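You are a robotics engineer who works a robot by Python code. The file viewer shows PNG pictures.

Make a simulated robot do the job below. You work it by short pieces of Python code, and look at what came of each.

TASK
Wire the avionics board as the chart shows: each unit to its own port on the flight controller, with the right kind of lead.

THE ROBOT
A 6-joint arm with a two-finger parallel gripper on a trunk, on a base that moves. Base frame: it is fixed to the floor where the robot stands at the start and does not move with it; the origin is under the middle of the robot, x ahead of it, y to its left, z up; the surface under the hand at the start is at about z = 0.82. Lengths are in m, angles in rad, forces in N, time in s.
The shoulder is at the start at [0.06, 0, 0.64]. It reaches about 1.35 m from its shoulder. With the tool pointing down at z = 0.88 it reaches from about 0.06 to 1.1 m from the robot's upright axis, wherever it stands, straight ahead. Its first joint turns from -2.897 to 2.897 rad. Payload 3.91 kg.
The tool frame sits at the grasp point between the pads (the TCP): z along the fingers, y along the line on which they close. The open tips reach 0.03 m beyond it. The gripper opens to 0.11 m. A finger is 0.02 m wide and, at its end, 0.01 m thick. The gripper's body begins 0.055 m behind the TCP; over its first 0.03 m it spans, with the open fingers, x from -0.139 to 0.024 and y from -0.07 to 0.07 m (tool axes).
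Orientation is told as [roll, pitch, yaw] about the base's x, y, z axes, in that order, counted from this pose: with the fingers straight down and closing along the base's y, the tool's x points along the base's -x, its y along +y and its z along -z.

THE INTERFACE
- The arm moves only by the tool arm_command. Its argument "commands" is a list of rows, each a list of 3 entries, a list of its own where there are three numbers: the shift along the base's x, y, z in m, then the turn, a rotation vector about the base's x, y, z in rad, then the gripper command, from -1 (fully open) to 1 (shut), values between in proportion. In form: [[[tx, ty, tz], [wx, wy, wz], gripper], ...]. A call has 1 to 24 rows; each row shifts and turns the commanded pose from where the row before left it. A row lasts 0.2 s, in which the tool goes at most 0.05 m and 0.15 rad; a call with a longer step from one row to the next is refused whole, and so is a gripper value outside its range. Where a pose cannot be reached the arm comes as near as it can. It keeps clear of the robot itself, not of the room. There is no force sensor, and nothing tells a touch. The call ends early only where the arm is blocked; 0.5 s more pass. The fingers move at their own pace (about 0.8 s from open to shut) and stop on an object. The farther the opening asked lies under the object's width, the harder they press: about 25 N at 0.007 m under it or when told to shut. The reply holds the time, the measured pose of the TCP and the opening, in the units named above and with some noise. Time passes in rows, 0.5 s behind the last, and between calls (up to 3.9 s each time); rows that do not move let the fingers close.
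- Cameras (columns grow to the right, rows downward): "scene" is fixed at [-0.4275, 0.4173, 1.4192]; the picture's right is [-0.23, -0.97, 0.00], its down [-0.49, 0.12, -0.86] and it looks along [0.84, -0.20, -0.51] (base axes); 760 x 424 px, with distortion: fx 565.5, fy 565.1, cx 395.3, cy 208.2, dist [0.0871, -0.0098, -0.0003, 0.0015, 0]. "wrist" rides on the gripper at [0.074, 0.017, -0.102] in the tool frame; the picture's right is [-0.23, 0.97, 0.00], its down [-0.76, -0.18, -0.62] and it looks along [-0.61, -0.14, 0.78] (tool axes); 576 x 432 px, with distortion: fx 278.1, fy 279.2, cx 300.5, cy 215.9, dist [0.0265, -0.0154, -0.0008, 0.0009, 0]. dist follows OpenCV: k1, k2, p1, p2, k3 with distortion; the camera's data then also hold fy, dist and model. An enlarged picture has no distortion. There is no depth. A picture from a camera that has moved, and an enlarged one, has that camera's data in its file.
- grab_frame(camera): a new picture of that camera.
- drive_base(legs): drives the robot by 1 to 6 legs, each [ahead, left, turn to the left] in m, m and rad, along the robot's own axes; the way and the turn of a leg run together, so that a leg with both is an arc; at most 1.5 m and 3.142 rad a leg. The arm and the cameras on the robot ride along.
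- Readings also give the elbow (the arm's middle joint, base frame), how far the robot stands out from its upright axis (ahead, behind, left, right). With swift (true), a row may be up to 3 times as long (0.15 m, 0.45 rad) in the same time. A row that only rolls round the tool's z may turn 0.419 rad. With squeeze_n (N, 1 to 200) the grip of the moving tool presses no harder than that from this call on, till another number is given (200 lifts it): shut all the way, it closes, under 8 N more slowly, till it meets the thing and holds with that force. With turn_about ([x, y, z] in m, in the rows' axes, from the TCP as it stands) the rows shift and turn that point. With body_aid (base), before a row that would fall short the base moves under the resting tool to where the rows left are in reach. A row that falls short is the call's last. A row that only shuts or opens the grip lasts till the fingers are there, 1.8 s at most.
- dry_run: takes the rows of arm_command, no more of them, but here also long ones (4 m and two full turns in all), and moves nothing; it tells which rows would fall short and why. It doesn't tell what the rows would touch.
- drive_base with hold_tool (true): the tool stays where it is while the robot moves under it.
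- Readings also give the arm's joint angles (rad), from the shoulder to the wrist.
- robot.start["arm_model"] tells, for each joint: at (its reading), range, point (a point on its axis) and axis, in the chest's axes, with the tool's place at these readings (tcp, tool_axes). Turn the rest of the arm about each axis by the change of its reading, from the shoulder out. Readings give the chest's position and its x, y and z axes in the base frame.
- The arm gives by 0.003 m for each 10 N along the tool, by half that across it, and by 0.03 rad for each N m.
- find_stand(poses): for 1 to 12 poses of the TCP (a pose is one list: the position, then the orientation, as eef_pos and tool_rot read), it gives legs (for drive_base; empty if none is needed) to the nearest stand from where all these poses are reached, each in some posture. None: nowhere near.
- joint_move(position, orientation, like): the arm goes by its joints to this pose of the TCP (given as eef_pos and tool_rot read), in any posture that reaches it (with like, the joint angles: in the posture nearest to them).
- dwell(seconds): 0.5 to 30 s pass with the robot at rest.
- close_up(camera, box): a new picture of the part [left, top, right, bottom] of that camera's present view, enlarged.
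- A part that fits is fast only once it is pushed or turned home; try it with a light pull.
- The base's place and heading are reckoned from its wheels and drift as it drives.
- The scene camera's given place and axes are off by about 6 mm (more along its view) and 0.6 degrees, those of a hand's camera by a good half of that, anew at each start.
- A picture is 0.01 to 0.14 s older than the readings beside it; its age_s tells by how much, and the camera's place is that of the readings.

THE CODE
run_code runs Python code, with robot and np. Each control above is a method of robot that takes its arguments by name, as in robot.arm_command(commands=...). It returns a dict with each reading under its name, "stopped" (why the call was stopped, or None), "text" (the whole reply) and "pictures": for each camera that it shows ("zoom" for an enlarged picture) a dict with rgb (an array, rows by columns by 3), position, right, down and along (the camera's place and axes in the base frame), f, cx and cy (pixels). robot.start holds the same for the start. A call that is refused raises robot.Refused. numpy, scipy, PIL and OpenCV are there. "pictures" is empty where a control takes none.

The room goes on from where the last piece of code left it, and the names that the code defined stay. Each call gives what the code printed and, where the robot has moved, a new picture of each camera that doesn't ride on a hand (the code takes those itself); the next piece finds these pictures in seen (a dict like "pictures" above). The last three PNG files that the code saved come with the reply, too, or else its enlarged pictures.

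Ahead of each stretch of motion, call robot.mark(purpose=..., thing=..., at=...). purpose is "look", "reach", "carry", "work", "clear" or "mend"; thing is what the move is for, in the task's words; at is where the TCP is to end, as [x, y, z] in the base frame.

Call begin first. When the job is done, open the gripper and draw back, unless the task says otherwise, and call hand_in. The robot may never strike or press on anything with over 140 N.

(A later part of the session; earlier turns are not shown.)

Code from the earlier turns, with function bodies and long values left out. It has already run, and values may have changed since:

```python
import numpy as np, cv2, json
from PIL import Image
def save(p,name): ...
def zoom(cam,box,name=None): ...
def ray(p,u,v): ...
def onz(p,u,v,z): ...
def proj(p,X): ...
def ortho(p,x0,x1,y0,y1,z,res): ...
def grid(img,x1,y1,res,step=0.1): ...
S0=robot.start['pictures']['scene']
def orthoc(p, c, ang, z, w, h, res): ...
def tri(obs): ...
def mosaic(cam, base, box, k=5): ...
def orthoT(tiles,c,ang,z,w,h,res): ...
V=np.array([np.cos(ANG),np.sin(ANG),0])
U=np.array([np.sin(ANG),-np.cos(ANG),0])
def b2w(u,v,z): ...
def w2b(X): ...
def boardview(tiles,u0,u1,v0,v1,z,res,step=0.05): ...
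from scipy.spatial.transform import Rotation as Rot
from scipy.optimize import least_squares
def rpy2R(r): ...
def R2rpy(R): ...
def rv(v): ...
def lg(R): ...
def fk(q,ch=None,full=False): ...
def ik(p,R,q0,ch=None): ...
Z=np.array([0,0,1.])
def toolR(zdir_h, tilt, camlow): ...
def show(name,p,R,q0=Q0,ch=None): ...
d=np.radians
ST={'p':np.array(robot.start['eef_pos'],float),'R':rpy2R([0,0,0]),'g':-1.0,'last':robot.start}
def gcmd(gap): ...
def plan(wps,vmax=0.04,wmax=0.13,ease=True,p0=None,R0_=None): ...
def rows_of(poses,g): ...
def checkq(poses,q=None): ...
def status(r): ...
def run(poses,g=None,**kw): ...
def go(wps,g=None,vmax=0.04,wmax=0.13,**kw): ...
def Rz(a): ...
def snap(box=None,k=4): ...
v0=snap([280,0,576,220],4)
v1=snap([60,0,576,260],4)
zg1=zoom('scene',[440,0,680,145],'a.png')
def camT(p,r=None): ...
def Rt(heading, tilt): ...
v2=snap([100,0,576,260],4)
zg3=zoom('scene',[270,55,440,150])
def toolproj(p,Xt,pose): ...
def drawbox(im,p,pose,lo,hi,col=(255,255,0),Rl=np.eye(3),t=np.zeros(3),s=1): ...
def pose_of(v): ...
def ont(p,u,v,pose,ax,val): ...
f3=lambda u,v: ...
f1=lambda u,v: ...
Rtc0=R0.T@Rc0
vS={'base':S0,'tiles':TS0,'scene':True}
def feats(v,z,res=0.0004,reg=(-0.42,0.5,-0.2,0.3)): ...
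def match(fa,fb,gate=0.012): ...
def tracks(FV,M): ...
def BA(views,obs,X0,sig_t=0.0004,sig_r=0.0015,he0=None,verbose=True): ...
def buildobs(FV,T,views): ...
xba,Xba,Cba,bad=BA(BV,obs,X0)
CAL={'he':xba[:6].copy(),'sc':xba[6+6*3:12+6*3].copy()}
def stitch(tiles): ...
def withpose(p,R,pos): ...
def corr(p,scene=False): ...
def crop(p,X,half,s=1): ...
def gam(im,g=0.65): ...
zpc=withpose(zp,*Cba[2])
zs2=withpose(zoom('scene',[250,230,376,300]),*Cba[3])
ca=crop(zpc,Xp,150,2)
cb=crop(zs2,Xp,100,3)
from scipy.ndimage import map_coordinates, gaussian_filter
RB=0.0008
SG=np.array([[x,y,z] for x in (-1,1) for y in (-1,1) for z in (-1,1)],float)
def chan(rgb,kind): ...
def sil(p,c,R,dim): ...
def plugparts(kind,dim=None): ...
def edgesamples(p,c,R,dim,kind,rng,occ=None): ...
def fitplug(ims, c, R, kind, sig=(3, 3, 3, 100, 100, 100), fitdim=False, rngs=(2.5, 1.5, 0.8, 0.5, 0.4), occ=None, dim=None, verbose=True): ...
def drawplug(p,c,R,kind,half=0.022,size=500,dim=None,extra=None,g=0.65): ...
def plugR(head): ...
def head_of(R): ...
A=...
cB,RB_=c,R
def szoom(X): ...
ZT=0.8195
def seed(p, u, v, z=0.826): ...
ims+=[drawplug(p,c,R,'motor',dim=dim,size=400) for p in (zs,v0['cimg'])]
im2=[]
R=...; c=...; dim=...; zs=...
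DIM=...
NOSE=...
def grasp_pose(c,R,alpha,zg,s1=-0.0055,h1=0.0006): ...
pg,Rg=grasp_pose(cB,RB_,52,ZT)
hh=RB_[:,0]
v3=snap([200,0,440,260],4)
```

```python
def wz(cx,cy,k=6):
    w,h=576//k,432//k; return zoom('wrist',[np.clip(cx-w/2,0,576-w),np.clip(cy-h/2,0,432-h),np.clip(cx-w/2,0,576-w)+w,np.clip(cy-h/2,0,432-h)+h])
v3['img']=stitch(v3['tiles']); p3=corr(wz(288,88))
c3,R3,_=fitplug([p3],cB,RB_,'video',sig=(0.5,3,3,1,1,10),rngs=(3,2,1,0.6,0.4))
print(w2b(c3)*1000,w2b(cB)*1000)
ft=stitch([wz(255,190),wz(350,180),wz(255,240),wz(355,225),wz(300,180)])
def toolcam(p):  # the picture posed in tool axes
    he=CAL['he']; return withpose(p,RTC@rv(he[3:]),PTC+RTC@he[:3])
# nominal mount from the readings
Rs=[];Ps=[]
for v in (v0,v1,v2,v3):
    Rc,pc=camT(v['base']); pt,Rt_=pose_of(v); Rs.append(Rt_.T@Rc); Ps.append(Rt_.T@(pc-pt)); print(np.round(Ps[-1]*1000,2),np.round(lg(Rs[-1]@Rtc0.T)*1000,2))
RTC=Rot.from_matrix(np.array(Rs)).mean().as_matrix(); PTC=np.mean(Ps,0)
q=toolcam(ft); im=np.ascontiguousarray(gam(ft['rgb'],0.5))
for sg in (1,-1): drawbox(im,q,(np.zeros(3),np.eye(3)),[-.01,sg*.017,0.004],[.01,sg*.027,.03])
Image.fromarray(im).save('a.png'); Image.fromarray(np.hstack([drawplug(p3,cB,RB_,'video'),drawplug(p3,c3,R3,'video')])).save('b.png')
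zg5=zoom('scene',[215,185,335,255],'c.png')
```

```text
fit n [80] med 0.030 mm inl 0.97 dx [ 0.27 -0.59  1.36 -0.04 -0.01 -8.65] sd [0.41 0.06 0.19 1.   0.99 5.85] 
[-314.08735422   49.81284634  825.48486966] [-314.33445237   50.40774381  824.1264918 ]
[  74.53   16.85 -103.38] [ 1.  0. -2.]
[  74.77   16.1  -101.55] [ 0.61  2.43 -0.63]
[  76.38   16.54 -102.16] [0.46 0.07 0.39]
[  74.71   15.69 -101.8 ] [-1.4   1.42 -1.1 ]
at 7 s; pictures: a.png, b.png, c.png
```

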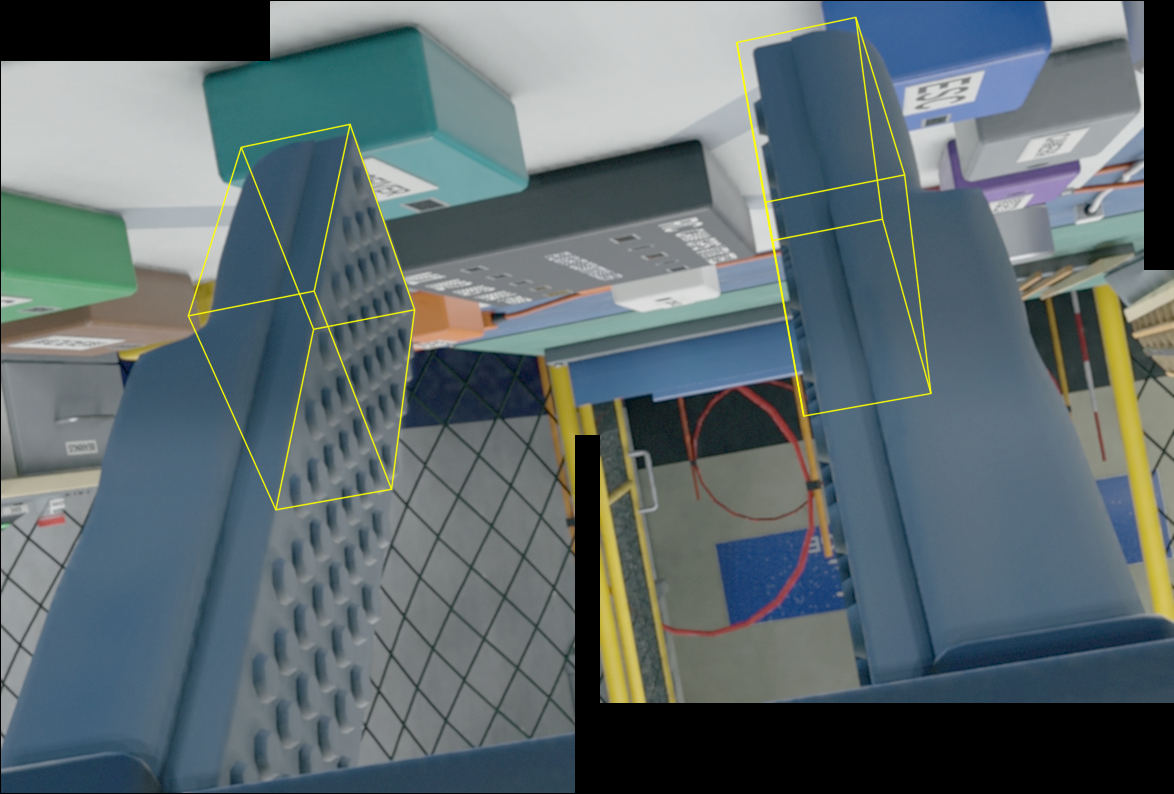

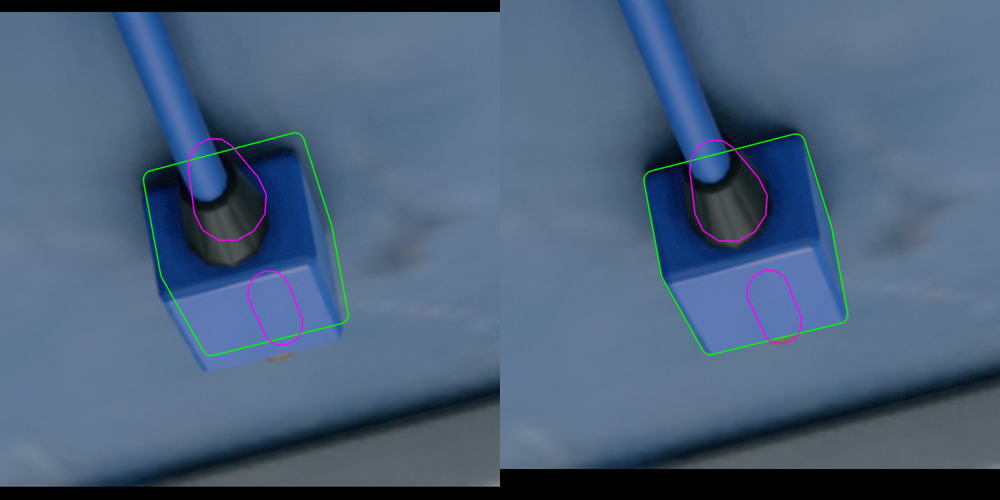

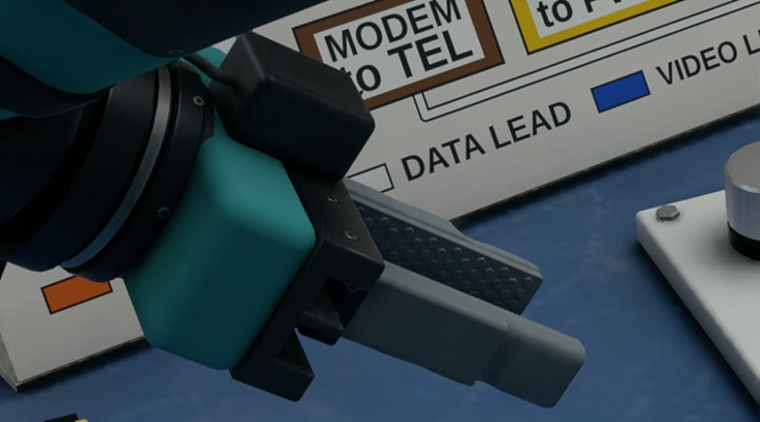

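```python
PTC=np.array([0.0744,0.0168,-0.102]); RTC=Rtc0.copy()
def nomtool(p):  # tool pose as the robot's own reading has it, from an uncorrected picture
    Rc,pc=camT(p); R=Rc@RTC.T; return pc-R@PTC,R
for v in (v1,v2,v3):
    pt,Rt_=nomtool(v['base']); print('cam-cmd',np.round((pt-v['cmd'][0])*1000,2),np.round(lg(Rt_@v['cmd'][1].T)*1000,1),'read-cmd',np.round((np.array(v['read']['eef_pos'])-v['cmd'][0])*1000,2), 'fk-cmd',np.round((fk(v['read']['joint angles'],{'p':np.array(v['read']['chest position']),'R':np.array(v['read']['chest axes']).T})[0]-v['cmd'][0])*1000,2),v['read']['chest axes'][2])
q=toolcam(ft); I=(np.zeros(3),np.eye(3))
print('pad corners',ont(q,348,137,I,2,0.03),ont(q,755,48,I,2,0.03), ont(q,755,48,I,0,0.01),ont(q,348,137,I,0,0.01))
print('far corner',ont(q,408,320,I,2,0.03))
a=crop(q,np.array([0.0,-0.017,0.025]),150,2); b=crop(q,np.array([0.005,0.02,0.025]),150,2)
Image.fromarray(gam(np.hstack([a['rgb'],b['rgb']]),0.5)).save('a.png')
```

```text
cam-cmd [-0.59 -0.65  1.68] [2.8 1.9 2.1] read-cmd [ 0.15 -0.08  2.3 ] fk-cmd [-2.86  0.06  2.  ] [0.0004, -0.0001, 1.0]
cam-cmd [-0.22  0.9   0.16] [-0.5  2.6 -2.7] read-cmd [ 1.16 -0.58  0.  ] fk-cmd [-1.8   1.65  0.49] [0.0013, 0.0004, 1.0]
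cam-cmd [-0.9   0.79  2.1 ] [ 2.9  0.6 -0.6] read-cmd [-0.03  0.95  2.65] fk-cmd [-1.65  0.88  4.16] [0.0023, 0.0023, 1.0]
pad corners [ 0.00808054 -0.01701111  0.03      ] [0.00835561 0.01891199 0.03      ] [0.01       0.01888408 0.02668793] [ 0.01       -0.01597987  0.02615029]
far corner [-0.01175941 -0.0174217   0.03      ]
at 7 s; pictures: a.png
```

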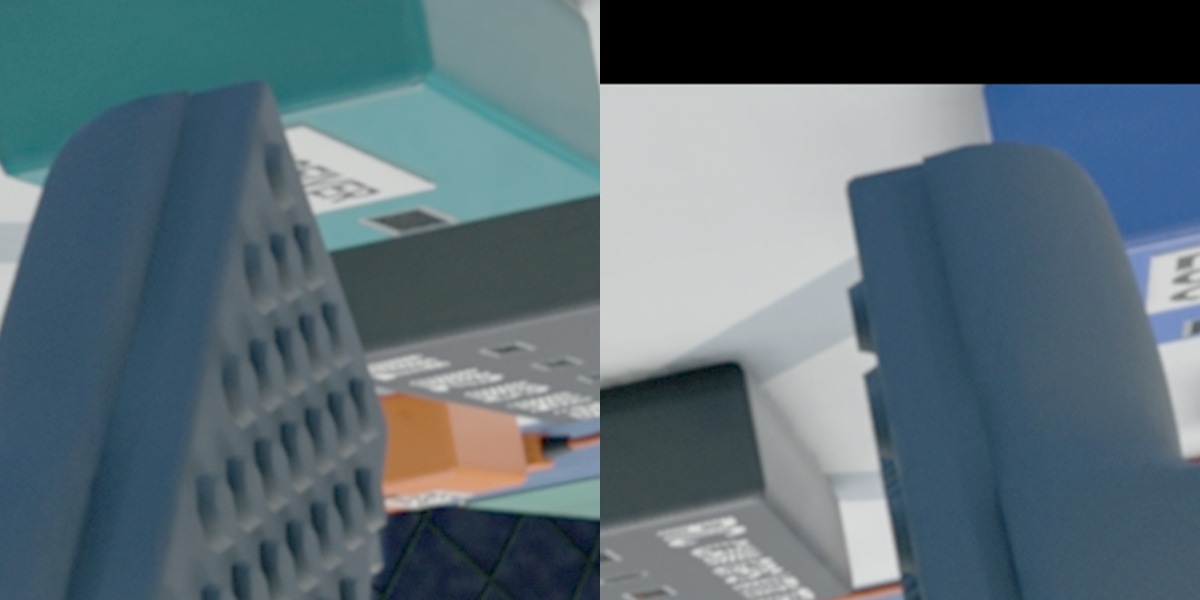

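```python
TOFF=np.array([-0.0018,0.00095,0.0])
def seentool(pc_):  # true tool pose in the frame of a corrected picture
    he=CAL['he']; Rc,pc=camT(pc_); Rn=Rc@rv(he[3:]).T; pn=pc-Rn@he[:3]; R=Rn@RTC.T
    return pn-R@PTC+R@TOFF,R
pt,Rt_=seentool(p3)
pg,Rg=grasp_pose(c3,R3,52,c3[2]-0.0048,h1=0.0005)
dp=pg-pt; print(np.round(dp*1000,1),lg(Rg@Rt_.T))
r=go([(ST['p']+dp,Rg@Rt_.T@ST['R'])],vmax=0.02)
v4=snap(); p4=corr(stitch([wz(300,170,4)]))
c4,R4,_=fitplug([p4],c3,R3,'video',sig=(0.5,3,3,1,1,10),rngs=(3,2,1,0.6,0.4))
def inhand(p,c,R):
    pt,Rt_=seentool(p); C1=pt+Rt_@[0.01,0,0.03]; mid=R.T@(C1-c)
    print('C1 in plug axes (mm)',np.round(mid*1000,2),'tilt %.1f'%np.degrees(np.arctan2(Rt_[:,2]@R[:,0],-Rt_[:,2]@R[:,2])),'y-axis',np.round(R.T@Rt_[:,1],3))
inhand(p4,c4,R4); print(w2b(c4)*1000,(nomtool(v4['base'])[0]-ST['p'])*1000)
Image.fromarray(drawplug(p4,c4,R4,'video',half=0.032,size=700)).save('a.png')
zg6=zoom('scene',[195,215,335,293],'b.png')
```

```text
[  1.7 -12.  -47.4] [-0.00294145 -0.00055662 -0.00801753]
t 8.5 b [-338.6   51.6  846.7] dp [0.4 1.6 2.7] dR [ 0.001  0.001 -0.002] gap 0.034 q [-1.061, 0.162, 0.0, 1.95, -0.539, 1.775, 2.55] stopped None
fit n [60] med 0.042 mm inl 0.93 dx [  0.15   0.07   0.3   -0.01  -0.03 -11.68] sd [0.46 0.08 0.08 1.   1.   6.67] 
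C1 in plug axes (mm) [-5.08 -0.41 -4.13] tilt 52.0 y-axis [-0.01   1.     0.005]
[-313.9300819    49.8729503   825.78433905] [-1.05299553  0.21216707  2.5498744 ]
at 8 s; pictures: scene, a.png, b.png
```

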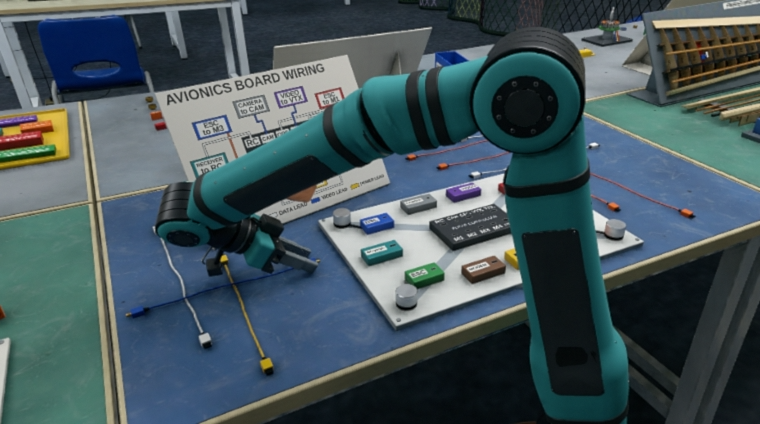

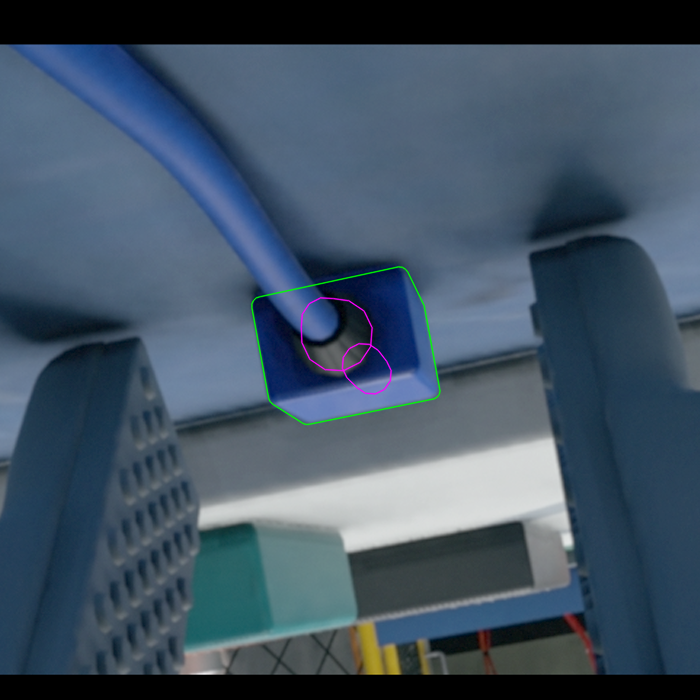

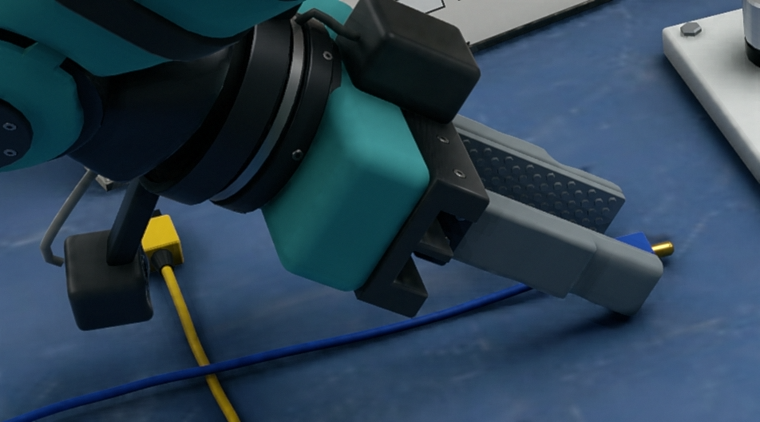

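```python
def grip(gap,n=1,**kw):
    g=1.0 if gap is None else gcmd(gap)
    return run([(ST['p'],ST['R'])]*n,g,**kw)
r=grip(None)
v5=snap(); p5=corr(wz(300,170,6))
def fingerocc(p,gap):
    pt,Rt_=seentool(p); out=[]
    for sg in (1,-1):
        C=np.array([[x,sg*y,z] for x in (-.01,.01) for y in (gap/2,gap/2+.01) for z in (-.03,.03)])
        out.append(cv2.convexHull(proj(p,pt+C@Rt_.T).astype(np.float32)))
    return out
c5,R5,_=fitplug([p5],c4,R4,'video',sig=(0.5,3,3,10,50,10),rngs=(2,1,0.6,0.4),occ=[fingerocc(p5,0.0139)])
inhand(p5,c5,R5)
Image.fromarray(drawplug(p5,c5,R5,'video',half=0.018,size=600)).save('a.png')
zg7=zoom('scene',[215,165,335,235],'b.png')
```

```text
t 9.0 b [-338.8   51.4  846.4] dp [0.2 1.7 2.4] dR [ 0.     0.003 -0.004] gap 0.0132 q [-1.061, 0.164, 0.0, 1.95, -0.539, 1.775, 2.55] stopped None
fit n [34] med 0.013 mm inl 0.94 dx [ -0.02  -0.19  -0.16   0.91 -28.04  -0.02] sd [0.5  0.31 0.1  8.79 7.11 9.95] 
C1 in plug axes (mm) [-5.28 -0.44 -3.99] tilt 50.5 y-axis [-0.01   1.     0.003]
at 9 s; pictures: scene, a.png, b.png
```

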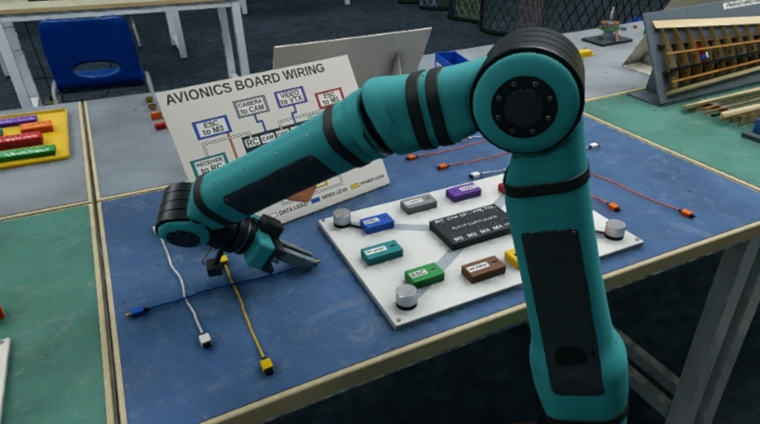

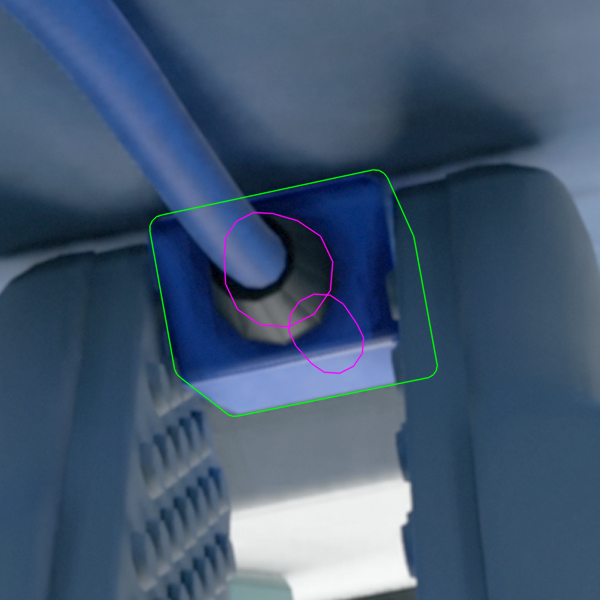

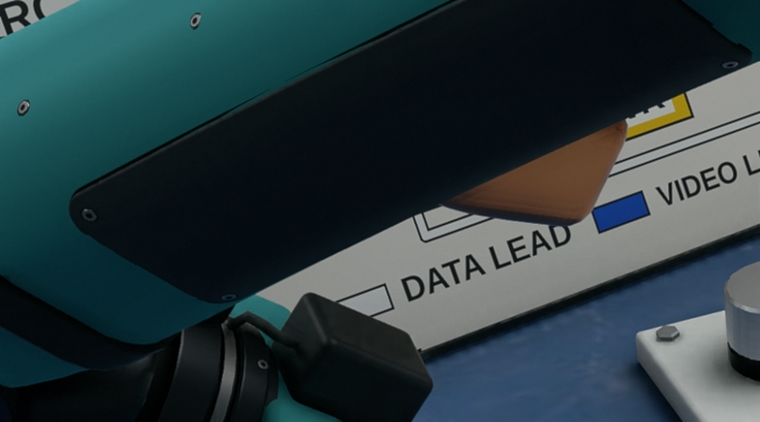

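```python
def tpose(v): return seentool(corr(v['base']))
G=[(corr(zg1,True),tpose(v1)),(corr(zg3,True),tpose(v2)),(corr(zg7,True),tpose(v5)),(corr(zg6,True),tpose(v4))]
for y in (-0.02,0,0.02,0.04,0.06):
    print(y,[np.round(ont(G[2][0],u,v,G[2][1],1,y)*1000) for u,v in ((440,203),(582,222),(627,125))])
# silhouette points of the housing per view
SP=[np.array([(318,92),(300,118),(280,165),(256,225),(258,262),(272,283),(345,92)])/1.6,
    np.array([(745,215),(740,330),(850,435),(920,480),(980,458),(1032,425),(1045,320),(1054,235),(1040,200),(980,160),(930,130)])/1.6,
    np.array([(440,203),(500,218),(580,222),(605,175),(627,127)])]
def boxpts(x): return x[:3]+(SG*(x[6:9]/2-0.005))@rv(x[3:6]).T
def f(x):
    r=[]
    for (p,ps),S in zip(G,SP):
        P=ps[0]+boxpts(x)@ps[1].T; h=cv2.convexHull(proj(p,P).astype(np.float32)*1)[:,0].astype(float); uv=proj(p,P)
        idx=cv2.convexHull(uv.astype(np.float32),returnPoints=False)[:,0]; h=uv[idx]; pm=p['f']/((P.mean(0)-p['position'])@p['along'])*1e-3
        for s in S:
            a=h; b=np.roll(h,-1,0); t=np.clip(((s-a)*(b-a)).sum(1)/((b-a)**2).sum(1),0,1); dd=np.linalg.norm(a+t[:,None]*(b-a)-s,axis=1).min()
            ins=cv2.pointPolygonTest(h.astype(np.float32),tuple(map(float,s)),False)>0
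            r.append((-dd if ins else dd)/pm-5)
    return np.r_[r,x[3:6]*2,(x[6:9]-[0.035,0.07,0.06])*30]
best=[]
for y0 in (0,0.02,0.04):
    for rz in (-0.4,0,0.4):
        s=least_squares(f,[-0.11,y0,-0.085,0,0,rz,0.035,0.07,0.06],x_scale=[.01]*3+[.1]*3+[.01]*3,diff_step=None); best.append((s.cost,s.x))
best.sort(key=lambda a:a[0])
for c_,x in best[:3]: print(round(c_,1),np.round(x,3))
x=best[0][1]; print(np.round((x[:3]+(SG*x[6:9]/2)@rv(x[3:6]).T)*1000))
outs=[]
for p,ps in G:
    im=np.ascontiguousarray(gam(p['rgb'])); drawbox(im,p,ps,-x[6:9]/2,x[6:9]/2,Rl=rv(x[3:6]),t=x[:3]); drawbox(im,p,ps,[-.046,-.013,-.085],[-.024,.013,-.055],(0,255,0))
    for sg in (1,-1): drawbox(im,p,ps,[-.01,sg*.017,0.004],[.01,sg*.027,.03])
    outs.append(im[:420])
Image.fromarray(np.vstack([np.hstack(outs[:2]),np.hstack(outs[2:])])).save('a.png')
```

```text
-0.02 [array([-92., -20., -90.]), array([-104.,  -20.,  -51.]), array([-135.,  -20.,  -56.])]
0 [array([-86.,  -0., -80.]), array([-98.,   0., -40.]), array([-129.,   -0.,  -45.])]
0.02 [array([-80.,  20., -70.]), array([-92.,  20., -29.]), array([-124.,   20.,  -34.])]
0.04 [array([-73.,  40., -60.]), array([-86.,  40., -18.]), array([-119.,   40.,  -23.])]
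0.06 [array([-67.,  60., -50.]), array([-80.,  60.,  -7.]), array([-114.,   60.,  -12.])]
6.5 [-0.114  0.014 -0.081 -0.254 -0.179  0.05   0.04   0.064  0.061]
6.6 [-0.113  0.013 -0.082 -0.227 -0.107  0.088  0.037  0.066  0.061]
6.6 [-0.113  0.013 -0.082 -0.227 -0.107  0.088  0.037  0.066  0.061]
[[-127.  -26. -105.]
 [-138.  -11.  -48.]
 [-129.   36. -121.]
 [-140.   51.  -64.]
 [ -88.  -23.  -99.]
 [ -99.   -9.  -41.]
 [ -90.   39. -115.]
 [-101.   53.  -57.]]
at 9 s; pictures: a.png
```

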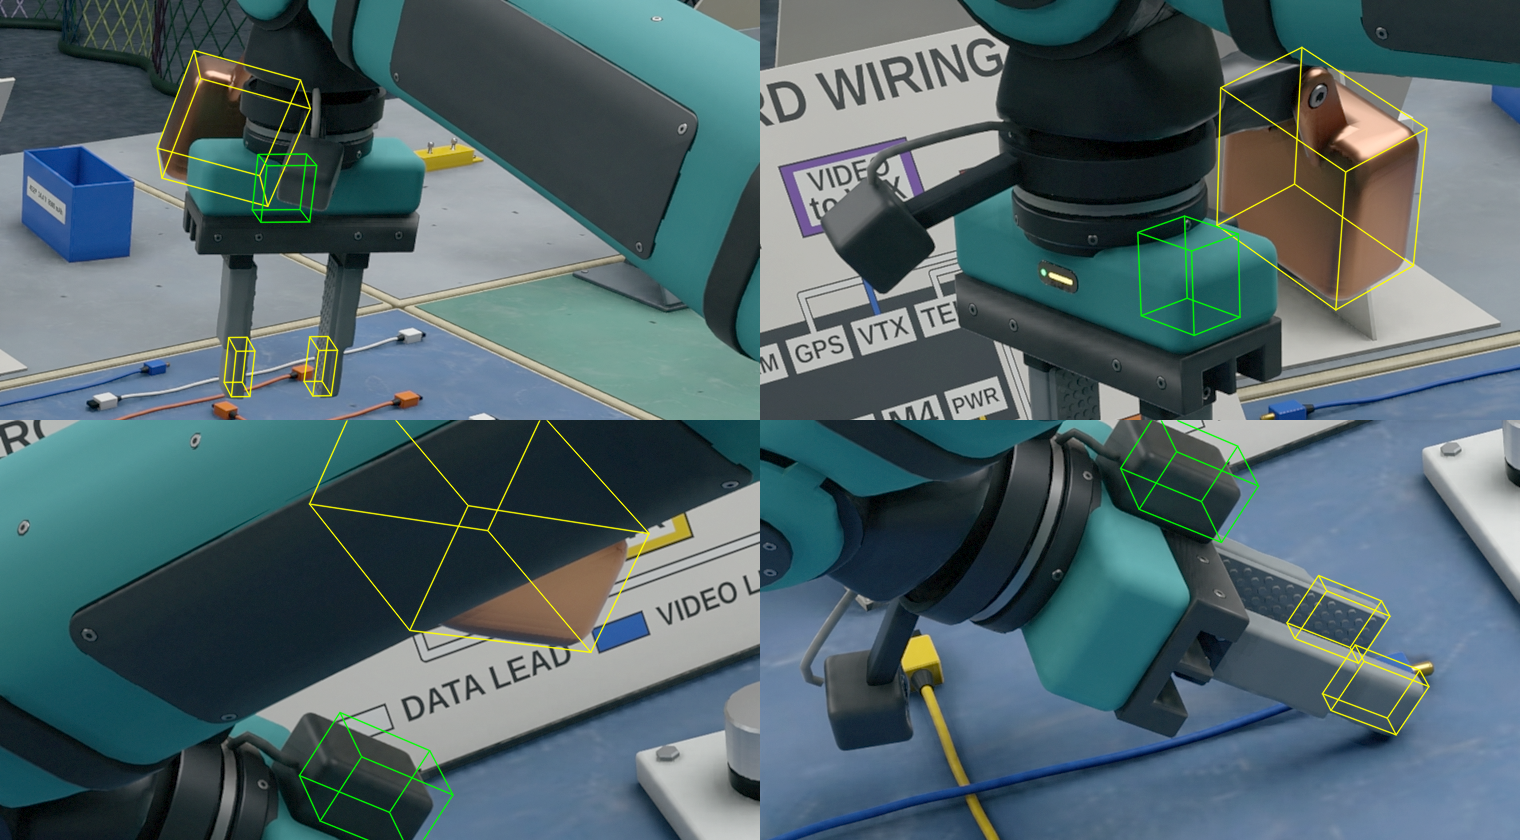

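```python
ZU=0.84945; RES=0.0002; RU0,RV1=-0.26,0.17
def orthob(p,u0,u1,v0_,v1_,z,res):
    W=int(round((u1-u0)/res)); H=int(round((v1_-v0_)/res)); Rc,pc=camT(p)
    K=np.array([[p['f'],0,p['cx']],[0,p['f'],p['cy']],[0,0,1]])
    Hm=K@Rc.T@np.stack([U*res,-V*res,b2w(u0,v1_,z)-pc],1)
    src=p['rgb']; sc=res*p['f']/np.linalg.norm(b2w((u0+u1)/2,(v0_+v1_)/2,z)-pc)
    if sc>1.5: src=cv2.GaussianBlur(src,(0,0),0.4*sc)
    im=cv2.warpPerspective(src,Hm,(W,H),flags=cv2.INTER_CUBIC|cv2.WARP_INVERSE_MAP)
    yy,xx=np.mgrid[:H,:W]; im[(Hm[2,0]*xx+Hm[2,1]*yy+Hm[2,2])<=0]=0
    return im
REFS=[orthob(v['cimg'],-0.26,0.26,-0.17,0.17,ZU,RES) for v in (vS,v1,v0,v2)]
SOCK0=dict(RC=(-58,20,'data'),CAM=(-29,20,'video'),GPS=(0,20,'data'),VTX=(29,20,'video'),TEL=(57,20,'data'),M1=(-58,-20,'motor'),M2=(-29,-20,'motor'),M3=(0,-20,'motor'),M4=(29,-20,'motor'),PWR=(57,-20,'power'),
 blue=(-146,93,'motor'),CAMERA=(-33,122,'video'),VIDEO=(32,122,'video'),red=(145,93,'motor'),COMPASS=(175,0,'data'),orange=(145,-93,'motor'),POWER=(5,-122,'power'),MODEM=(-43,-122,'data'),green=(-146,-93,'motor'),RECEIVER=(-176,0,'data'))
SOCK={}; th=[]
for k,(u,v,kind) in SOCK0.items():
    X=w2b(onz(vS['cimg'],*proj(vS['img'],b2w(u/1000,v/1000,0.847))[0],ZU)); g=cv2.cvtColor(REFS[0],cv2.COLOR_RGB2GRAY).astype(np.float32)
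    cx,cy=(X[0]-RU0)/RES,(RV1-X[1])/RES; a,b={'data':(38,20),'motor':(30,19),'video':(23,23),'power':(34,25)}[kind]
    for it in range(3):   # centre of point symmetry
        T_=cv2.getRectSubPix(g,(2*a+1,2*b+1),(cx,cy))[::-1,::-1].copy(); S_=cv2.getRectSubPix(g,(2*a+21,2*b+21),(cx,cy))
        m=cv2.matchTemplate(S_,T_,cv2.TM_CCOEFF_NORMED); j,i=np.unravel_index(m[1:-1,1:-1].argmax(),(19,19)); i+=1;j+=1
        sx=0.5*(m[j,i-1]-m[j,i+1])/(m[j,i-1]-2*m[j,i]+m[j,i+1]); sy=0.5*(m[j-1,i]-m[j+1,i])/(m[j-1,i]-2*m[j,i]+m[j+1,i])
        cx+=(i+sx-10)/2; cy+=(j+sy-10)/2
    SOCK[k]=(RU0+cx*RES,RV1-cy*RES,kind); print(k,np.round(np.array(SOCK[k][:2])*1000,2),round(float(m.max()),2),end=' | ')
    col=[]
    for Rf in REFS[:2]:
        t=cv2.resize(cv2.getRectSubPix(Rf,(91,71),(cx,cy)),None,fx=1.6,fy=1.6); t=gam(t); cv2.drawMarker(t,(72,56),(255,0,0),0,8); col.append(t)
    th.append(np.vstack(col))
Image.fromarray(np.vstack([np.hstack(th[:10]),np.hstack(th[10:])])).save('a.png')
Image.fromarray(boardview([vS['cimg']],-0.28,0.28,-0.2,0.3,ZU,0.0005)).save('b.png')
```

```text
RC [-54.71  19.91] 0.95 | CAM [-25.83  19.84] 0.98 | GPS [ 3.12 19.77] 0.99 | VTX [26.44 25.71] 0.4 | TEL [60.79 19.43] 0.99 | M1 [-54.89 -20.03] 0.96 | M2 [-25.97 -20.08] 0.98 | M3 [  2.94 -20.13] 0.99 | M4 [ 31.87 -20.19] 0.99 | PWR [ 60.77 -20.33] 0.98 | blue [-144.25   94.77] 0.99 | CAMERA [-29.61 124.34] 0.99 | VIDEO [ 36.13 124.05] 0.99 | red [150.81  94.12] 1.0 | COMPASS [180.36  -0.76] 1.0 | orange [150.3  -95.24] 1.0 | POWER [   8.06 -124.98] 0.99 | MODEM [ -40.3  -124.82] 1.0 | green [-144.85  -94.6 ] 0.99 | RECEIVER [-174.4     0.17] 0.98 |
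at 9 s; pictures: a.png, b.png
```

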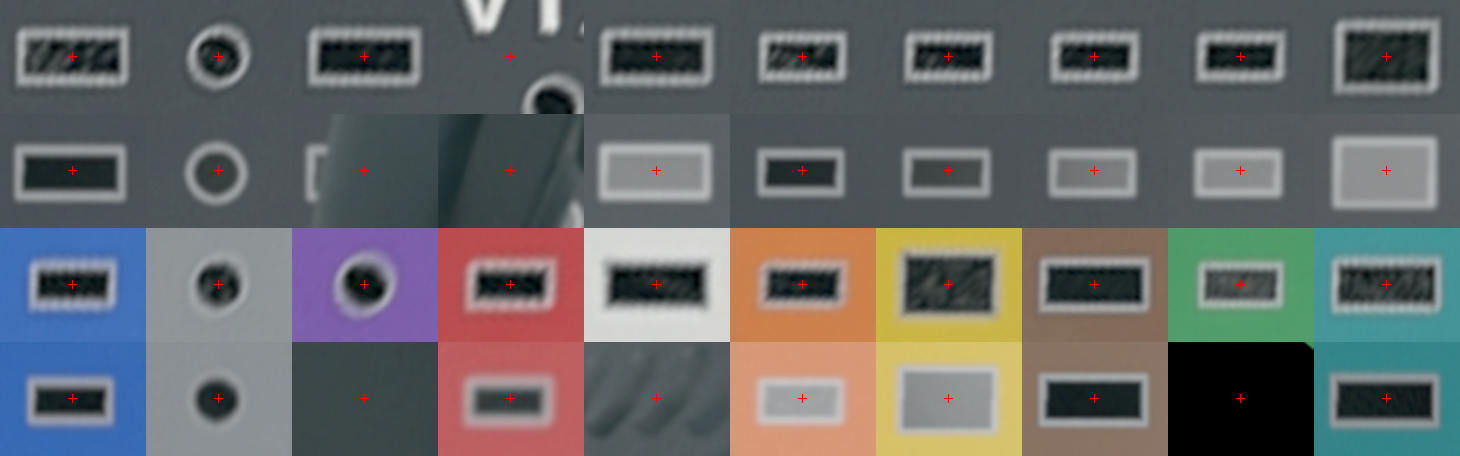

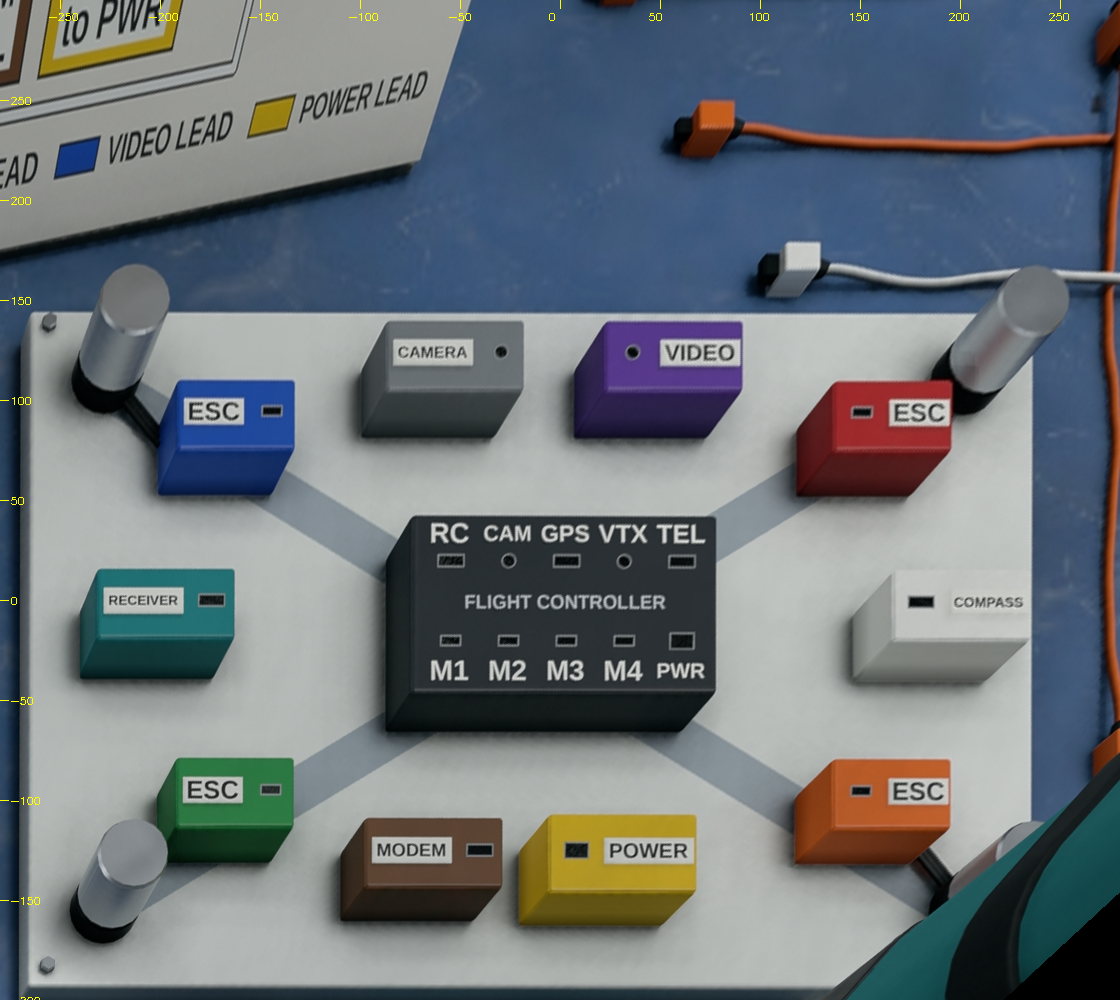

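```python
SOCK['VTX']=(0.03196,0.0196,'video')
TOPS=dict(FC=(-73,78,-45,42),blue=(-193,-133,80,110),CAMERA=(-87,-18,107,139),VIDEO=(22,91,107,139),red=(137,196,79,109),COMPASS=(165,233,-19,15),orange=(136,195,-111,-80),POWER=(-5,68,-145,-108),MODEM=(-98,-29,-143,-109),green=(-192,-133,-110,-79),RECEIVER=(-232,-163,-17,16))
cS=withpose(S0,*Cba[3])
ch0=onz(cS,213,248,ZT); ch1=onz(cS,390,182,ZT); e1=(ch1-ch0)/np.linalg.norm(ch1-ch0)
def onplane(p,u,v,X,n):
    o,dd=ray(p,u,v); return o+dd*((X-o)@n)/(dd@n)
ch2=onplane(cS,153,92,ch0,e1); ch3=onplane(cS,349,55,ch1,e1); print('chart',[np.round(w2b(x)*1000) for x in (ch0,ch1,ch2,ch3)])
e2=(ch2+ch3-ch0-ch1)/2; CHH=np.linalg.norm(e2); e2/=CHH; CHW=np.linalg.norm(ch1-ch0); e3=np.cross(e1,e2)
print('motor top',[np.round(w2b(tri([(vS['cimg'],*proj(vS['cimg'],b2w(*a,ZU))[0]),(v2['cimg'],*proj(v2['cimg'],b2w(*b,0.845))[0])])[0])*1000) for a,b in (((-.213,.151),(-.210,.140)),)] )
zb=zoom('scene',[385,275,511,345]); 
print('board corner',tri([(cS,398,321),(withpose(v2['base'],*Cba[2]),169,81)]))
print('motor',w2b(tri([(cS,406,290),(withpose(v2['base'],*Cba[2]),194,120)])[0]), w2b(tri([(cS,341,213),(withpose(v2['base'],*Cba[2]),447,150)])[0]))
print('table edge',w2b(onz(cS,240,415,ZT)),w2b(onz(cS,560,299,ZT)))
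def gridpts(lo,hi,st=0.008):
    ax=[np.linspace(a,b,max(2,int(np.ceil((b-a)/st))+1)) for a,b in zip(lo,hi)]; G_=np.stack(np.meshgrid(*ax,indexing='ij'),-1).reshape(-1,3)
    return G_[((np.abs(G_-lo)<1e-9)|(np.abs(G_-hi)<1e-9)).any(1)]
xb=best[0][1]
HAND={'cam':PTC+gridpts([-.0125,-.0125,-.024],[.0125,.0125,0.0],0.006)@RTC.T,'body':gridpts([-.024,-.058,-.095],[.024,.058,-.053]),'block':gridpts([-.047,-.016,-.088],[-.024,.016,-.055]),
      'copper':xb[:3]+gridpts(-xb[6:9]/2+0.002,xb[6:9]/2-0.002,0.007)@rv(xb[3:6]).T}
def sdbox(P,lo,hi):
    q=np.maximum(np.array(lo)-P,P-np.array(hi)); return np.linalg.norm(np.maximum(q,0),axis=1)+np.minimum(q.max(1),0)
ZB=0.8275; MOT=[(su*0.216+0.003,sv*0.13) for su in (-1,1) for sv in (-1,1)]; PLUGGED=[]
def sdenv(Pw,skip=()):
    P=w2b(Pw); o={}
    o['table']=sdbox(P,[-3,-0.225,0.78],[3,1.2,ZT]); o['board']=sdbox(P,[-.255,-.172,0.8],[.262,.175,ZB])
    for k,(a,b,c,e_) in TOPS.items(): o[k]=sdbox(P,[a/1e3,c/1e3,0.8],[b/1e3,e_/1e3,ZU])
    for i,(a,b) in enumerate(MOT):
        q=np.stack([np.hypot(P[:,0]-a,P[:,1]-b)-0.018,P[:,2]-0.862],1); o['motor%d'%i]=np.linalg.norm(np.maximum(q,0),axis=1)+np.minimum(q.max(1),0)
    for k in PLUGGED:
        a,b,_=SOCK[k]; o['plug_'+k]=np.minimum(sdbox(P,[a-.007,b-.005,0.8],[a+.007,b+.005,ZU+0.018]),sdbox(P,[a-.003,b-.003,0.8],[a+.003,b+.003,ZU+0.026]))
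    o['chart']=sdbox((Pw-ch0)@np.stack([e1,e2,e3],1),[0,0,-0.012],[CHW,CHH,0.002])
    return {k:v for k,v in o.items() if k not in skip}
def clear(poses,q=None,thr=0.03,pr=True,skip=(),fingers=False):
    q=np.array(ST['last']['joint angles'],float) if q is None else np.array(q); res={}
    for n,(p,R) in enumerate(poses):
        q,e=ik(p,R,q); pts=fk(q,full=True)[2]; parts={k:(p+H@R.T,0) for k,H in HAND.items()}
        if fingers: parts['fingers']=(p+gridpts([-.01,-.02,-.05],[.01,.02,.03],0.01)@R.T,0)
        seg=lambda a,b: a+np.linspace(0,1,25)[:,None]*(b-a)
        parts['upper']=(seg(pts[1],pts[3]),0.075); parts['fore']=(seg(pts[4],pts[5]),0.06); parts['wrist']=(pts[5][None],0.065); parts['flange']=(seg(pts[5],p-0.12*R[:,2]),0.042)
        for k,(P,rad) in parts.items():
            for o,s in sdenv(P,skip).items():
                m=s.min()-rad
                if m<thr and m<res.get((k,o),(9,))[0]: res[k,o]=(m,n)
    if pr: print('clear:',', '.join('%s/%s %.0f@%d'%(k,o,m*1000,n) for (k,o),(m,n) in sorted(res.items(),key=lambda a:a[1][0])[:7]),'| q',np.round(q,2))
    return res
def handinv(p,c,R):
    pt,Rt_=seentool(p); return Rt_.T@(c-pt),Rt_.T@R
def tool_for(c,R,IH): Rt_=R@IH[1].T; return c-Rt_@IH[0],Rt_
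def sockpose(k,head=0,dz=0.0):
    h=Rz(d(head)-0.003)@V; R=np.stack([-Z,np.cross(h,-Z),h],1); return b2w(SOCK[k][0],SOCK[k][1],ZU+0.009+dz),R
def via(u,v,z,head,tilt,IH): R=Rt(head,tilt); return (b2w(u,v,z)-R@IH[0],R)
c5,R5,_=fitplug([p5],c4,R4,'video',sig=(0.5,3,3,10,2,10),rngs=(2,1,0.6,0.4),occ=[fingerocc(p5,0.0139)])
IH=handinv(p5,c5,R5); IH=(IH[0]*[1,0,1],IH[1]); print(IH)
wps=[via(-.303,.05,.862,-90,44,IH),via(-.17,.04,.895,-50,0,IH),tool_for(*sockpose('CAM',0,0.028),IH)]
poses=plan(wps); print(len(poses)); clear(poses); clear([tool_for(*sockpose('CAM',0,0.0),IH)]); print(checkq(poses)[1])
```

```text
chart [array([-459.,  187.,  820.]), array([-43., 275., 819.]), array([-491.,  337., 1081.]), array([ -73.,  416., 1080.])]
motor top [array([-220.,  129.,  864.])]
board corner (array([0.21240849, 0.25872694, 0.83048448]), [np.float64(0.0002871849704319559), np.float64(0.00028718497043201253)])
motor [-0.22027519 -0.13534803  0.85874306] [-0.22112644  0.13237451  0.86000178]
table edge [-0.50596912 -0.21847731  0.8195    ] [ 0.02041449 -0.22655119  0.8195    ]
fit n [34] med 0.169 mm inl 0.53 dx [-0.17 -0.58 -0.26 -3.19 -0.54  1.93] sd [0.49 0.27 0.13 9.32 1.99 9.71] 
(array([0.00373774, 0.        , 0.03147667]), array([[-0.61476022,  0.00041167, -0.78871395],
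       [-0.00807939,  0.99994411,  0.00681937],
       [ 0.78867268,  0.01056461, -0.61472254]]))
19
clear:  | q [-0.22 -0.05  0.    2.01  0.    1.85 -0.01]
clear: copper/board 10@0, copper/CAMERA 10@0, copper/table 17@0 | q [-0.22 -0.03  0.    2.04  0.    1.79 -0.01]
[1.81395773 1.21379011 0.48666318 2.32828383 0.1603983  0.49503413]
at 9 s; pictures: 119_zoom.png
```

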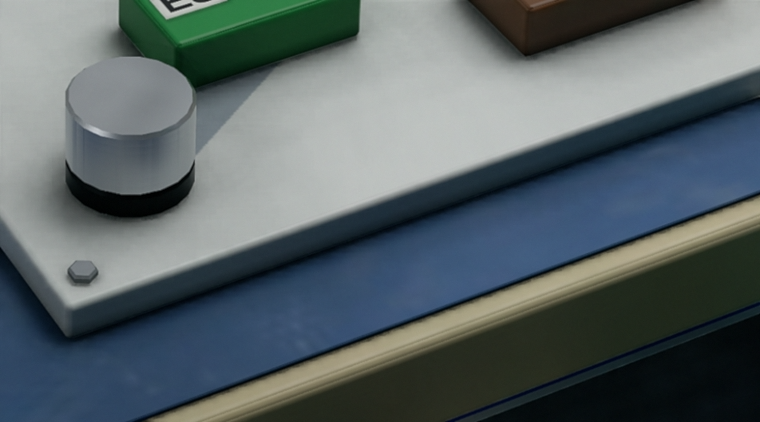

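```python
ZB=0.8295; MOT=[(su*0.223+0.003,sv*0.133) for su in (-1,1) for sv in (-1,1)]
c5,R5,_=fitplug([p5],c4,R4,'video',sig=(0.5,3,3,10,50,10),rngs=(2,1,0.6,0.4),occ=[fingerocc(p5,0.0139)])
IH=handinv(p5,c5,R5)
wps=[via(-.303,.05,.862,-90,44,IH),via(-.17,.04,.895,-50,0,IH),tool_for(*sockpose('CAM',0,0.028),IH)]
robot.mark(purpose='carry',thing='video lead plug to the CAM port',at=[float(x) for x in tool_for(*sockpose('CAM',0,0.0),IH)[0]])
r=go(wps)
v6=snap([150,40,460,270],4); v6['img']=stitch(v6['tiles']); save(v6['img'],'a.png')
zg8=zoom('scene',[300,120,560,290],'b.png')
```

```text
fit n [34] med 0.013 mm inl 0.94 dx [ -0.02  -0.19  -0.16   0.91 -28.04  -0.02] sd [0.5  0.31 0.1  8.79 7.11 9.95] 
t 13.4 b [-26.   41.  909.3] dp [-1.8  0.5  0.8] dR [-0.003 -0.001  0.   ] gap 0.0132 q [-0.222, -0.045, 0.0, 2.004, 0.0, 1.869, -0.01] stopped None
at 13 s; pictures: scene, a.png, b.png
```

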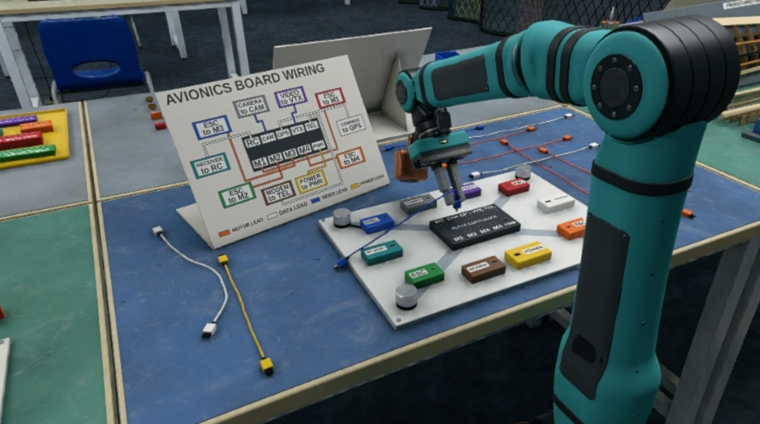

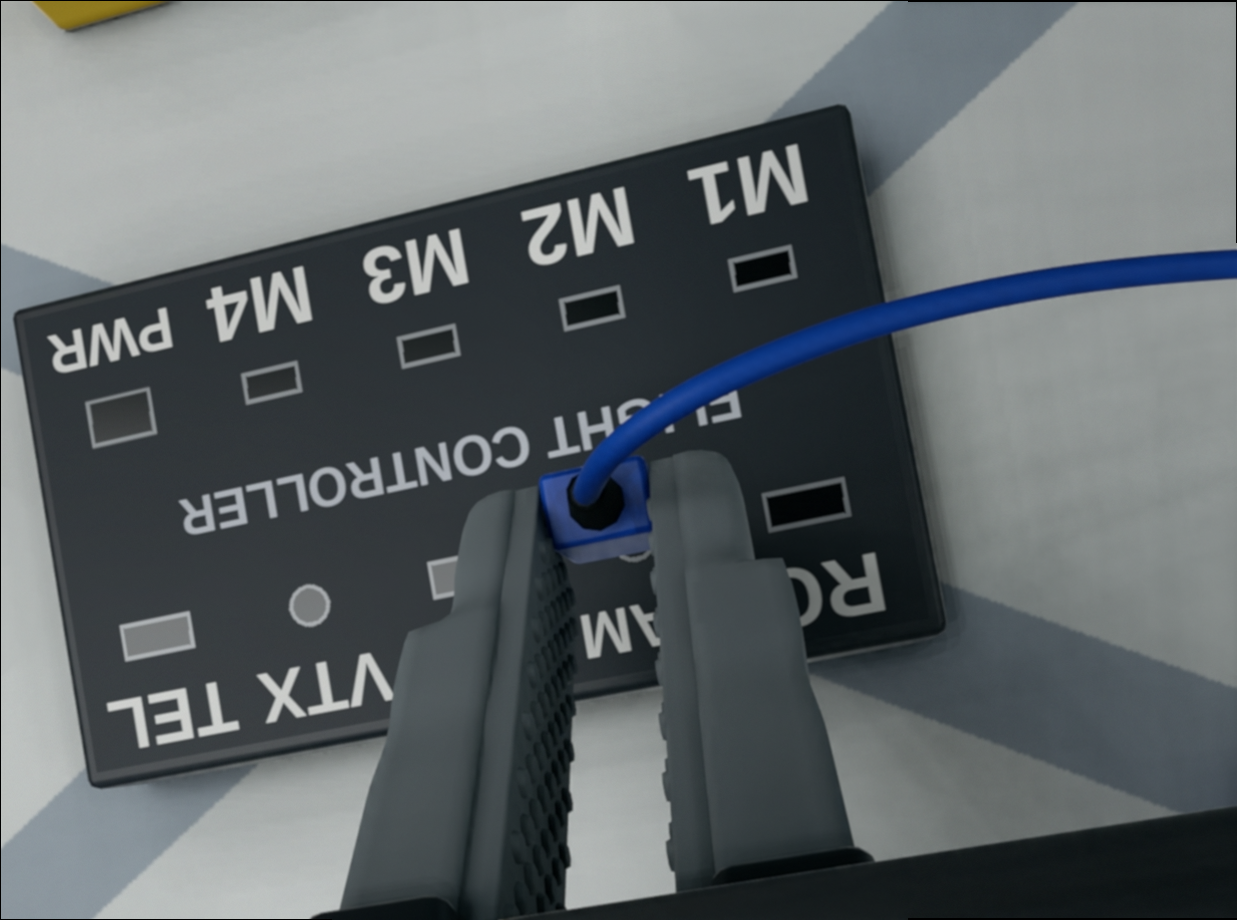

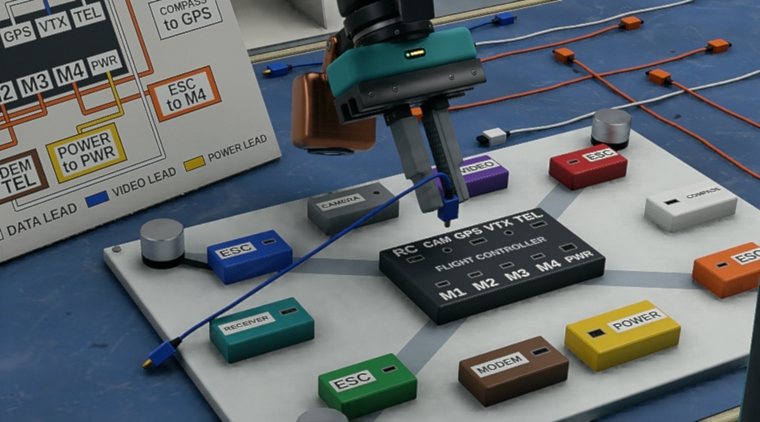

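```python
def hp(im): 
    g=cv2.cvtColor(im,cv2.COLOR_RGB2GRAY).astype(np.float32); return g
RG=[hp(r_) for r_ in REFS]
mask=np.zeros(RG[0].shape,np.uint8)
for k,(a,b,c_,e_) in TOPS.items():
    m=4.5; mask[int((RV1-(e_-m)/1e3)/RES):int((RV1-(c_+m)/1e3)/RES),int(((a+m)/1e3-RU0)/RES):int(((b-m)/1e3-RU0)/RES)]=255
KP=cv2.goodFeaturesToTrack(cv2.GaussianBlur(RG[0],(0,0),2),900,0.01,14,mask=mask,blockSize=21)[:,0].astype(int); print(len(KP))
def locate(p,search=(5,1.2),hs=15,verbose=True,sigt=0.003,sigr=0.003):
    p0=p; Rc0_,pc0_=camT(p); x=np.zeros(6); piv=seentool(p)[0]
    def un(x): dR=rv(x[3:]); return dR@Rc0_,piv+dR@(pc0_-piv)+x[:3]
    for sr in search:
        s=int(sr*1e-3/RES); p=withpose(p0,*un(x)); g=cv2.GaussianBlur(hp(orthob(p,-0.26,0.26,-0.17,0.17,ZU,RES)),(0,0),1.0); Xr=[];Xo=[]
        for i,j in KP:
            if j-hs-s<0 or i-hs-s<0: continue
            S_=g[j-hs-s:j+hs+s+1,i-hs-s:i+hs+s+1]
            if S_.shape!=(2*(hs+s)+1,)*2 or g[j,i]==0: continue
            m=cv2.matchTemplate(S_,RG[0][j-hs:j+hs+1,i-hs:i+hs+1],cv2.TM_CCOEFF_NORMED); b,a=np.unravel_index(m.argmax(),m.shape)
            if m[b,a]<0.85 or min(a,b)==0 or max(a,b)==2*s: continue
            sx=0.5*(m[b,a-1]-m[b,a+1])/(m[b,a-1]-2*m[b,a]+m[b,a+1]); sy=0.5*(m[b-1,a]-m[b+1,a])/(m[b-1,a]-2*m[b,a]+m[b+1,a])
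            Xr.append(b2w(RU0+i*RES,RV1-j*RES,ZU)); Xo.append(b2w(RU0+(i+a-s+sx)*RES,RV1-(j+b-s+sy)*RES,ZU))
        Xr=np.array(Xr); Xo=np.array(Xo)
        if len(Xr)<5: raise RuntimeError('too few matches %d'%len(Xr))
        Rc,pc=un(x); dc=(Xo-pc)@Rc
        x[:3]+=np.median(Xr-Xo,0)
        def f(x,raw=False):
            Rc,pc=un(x); dd=dc@Rc.T; r=(pc+dd*((ZU-pc[2])/dd[:,2])[:,None]-Xr)[:,:2]*1e3
            if raw: return np.linalg.norm(r,axis=1)
            r=r.ravel(); return np.r_[np.sign(r)*np.sqrt(np.log1p((r/sc)**2))*sc/0.2,x[:3]/sigt,x[3:]/sigr]
        for sc in (0.6,0.15): s_=least_squares(f,x,x_scale=1e-3); x=s_.x
    r=f(x,True); sd=np.sqrt(np.diag(np.linalg.inv(s_.jac.T@s_.jac)))
    if verbose: print('loc n',len(r),'med %.3f inl %.2f'%(np.median(r),(r<0.3).mean()),'dx',np.round(x*1e3,2),'sd',np.round(sd*1e3,2))
    locate.last=(Xr[r<0.3],dc[r<0.3])
    return un(x)
p6=corr(v6['img']); L6=locate(p6); v6['loc']=locate.last; p6=withpose(p6,*L6)
pz=withpose(wz(300,170,6),*L6); pt,Rt_=seentool(pz)
c6,R6,_=fitplug([pz],pt+Rt_@IH[0],Rt_@IH[1],'video',sig=(0.3,3,3,10,50,10),rngs=(1.5,1,0.6,0.4),occ=[fingerocc(pz,0.0139)])
inhand(pz,c6,R6); print(handinv(pz,c6,R6)[0]*1000,IH[0]*1000)
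def report(k,c,R,head=0):
    tip=c+R[:,0]*0.0165; cs,Rs=sockpose(k,head)
    print('tip-socket (u,v,z) mm',np.round((w2b(tip)-[SOCK[k][0],SOCK[k][1],ZU])*1e3,2),'rot err mrad (u,v,z)',np.round(np.array([U,V,Z])@lg(R@Rs.T)*1e3))
report('CAM',c6,R6)
def sockline(k,z=0):
    a,b={'data':(6.6,3.1),'motor':(5.1,2.75),'video':(3.4,3.4),'power':(6.1,4.3)}[SOCK[k][2]]
    pts=[(a*np.cos(t),a*np.sin(t)) for t in np.linspace(0,6.28,20)] if SOCK[k][2]=='video' else [(-a,-b),(a,-b),(a,b),(-a,b)]
    return np.array([b2w(SOCK[k][0]+x/1e3,SOCK[k][1]+y/1e3,ZU+z) for x,y in pts])
zs=szoom(c6)
Image.fromarray(np.hstack([drawplug(pz,c6,R6,'video',half=0.016,size=600,extra=[(sockline('CAM'),(255,255,0))]),drawplug(withpose(zs,*Cba[3]),c6,R6,'video',half=0.04,size=600,extra=[(sockline('CAM'),(255,255,0))])])).save('a.png')
```

```text
322
loc n 119 med 0.062 inl 0.87 dx [ 1.38 -1.8   2.33 -1.77  0.81  0.  ] sd [0.12 0.1  0.15 1.37 1.58 0.57]
fit n [30] med 0.026 mm inl 1.00 dx [ 0.    0.04  0.11  1.64  7.98 -0.49] sd [0.3  0.28 0.08 8.46 7.09 9.91] 
C1 in plug axes (mm) [-5.25 -0.49 -4.13] tilt 50.9 y-axis [-0.01   1.     0.001]
[ 3.48077573  0.43700693 31.47384052] [ 3.56582002  0.39487276 31.54005934]
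tip-socket (u,v,z) mm [-1.01  1.68 22.73] rot err mrad (u,v,z) [-13.  -1.  -1.]
at 13 s; pictures: a.png
```

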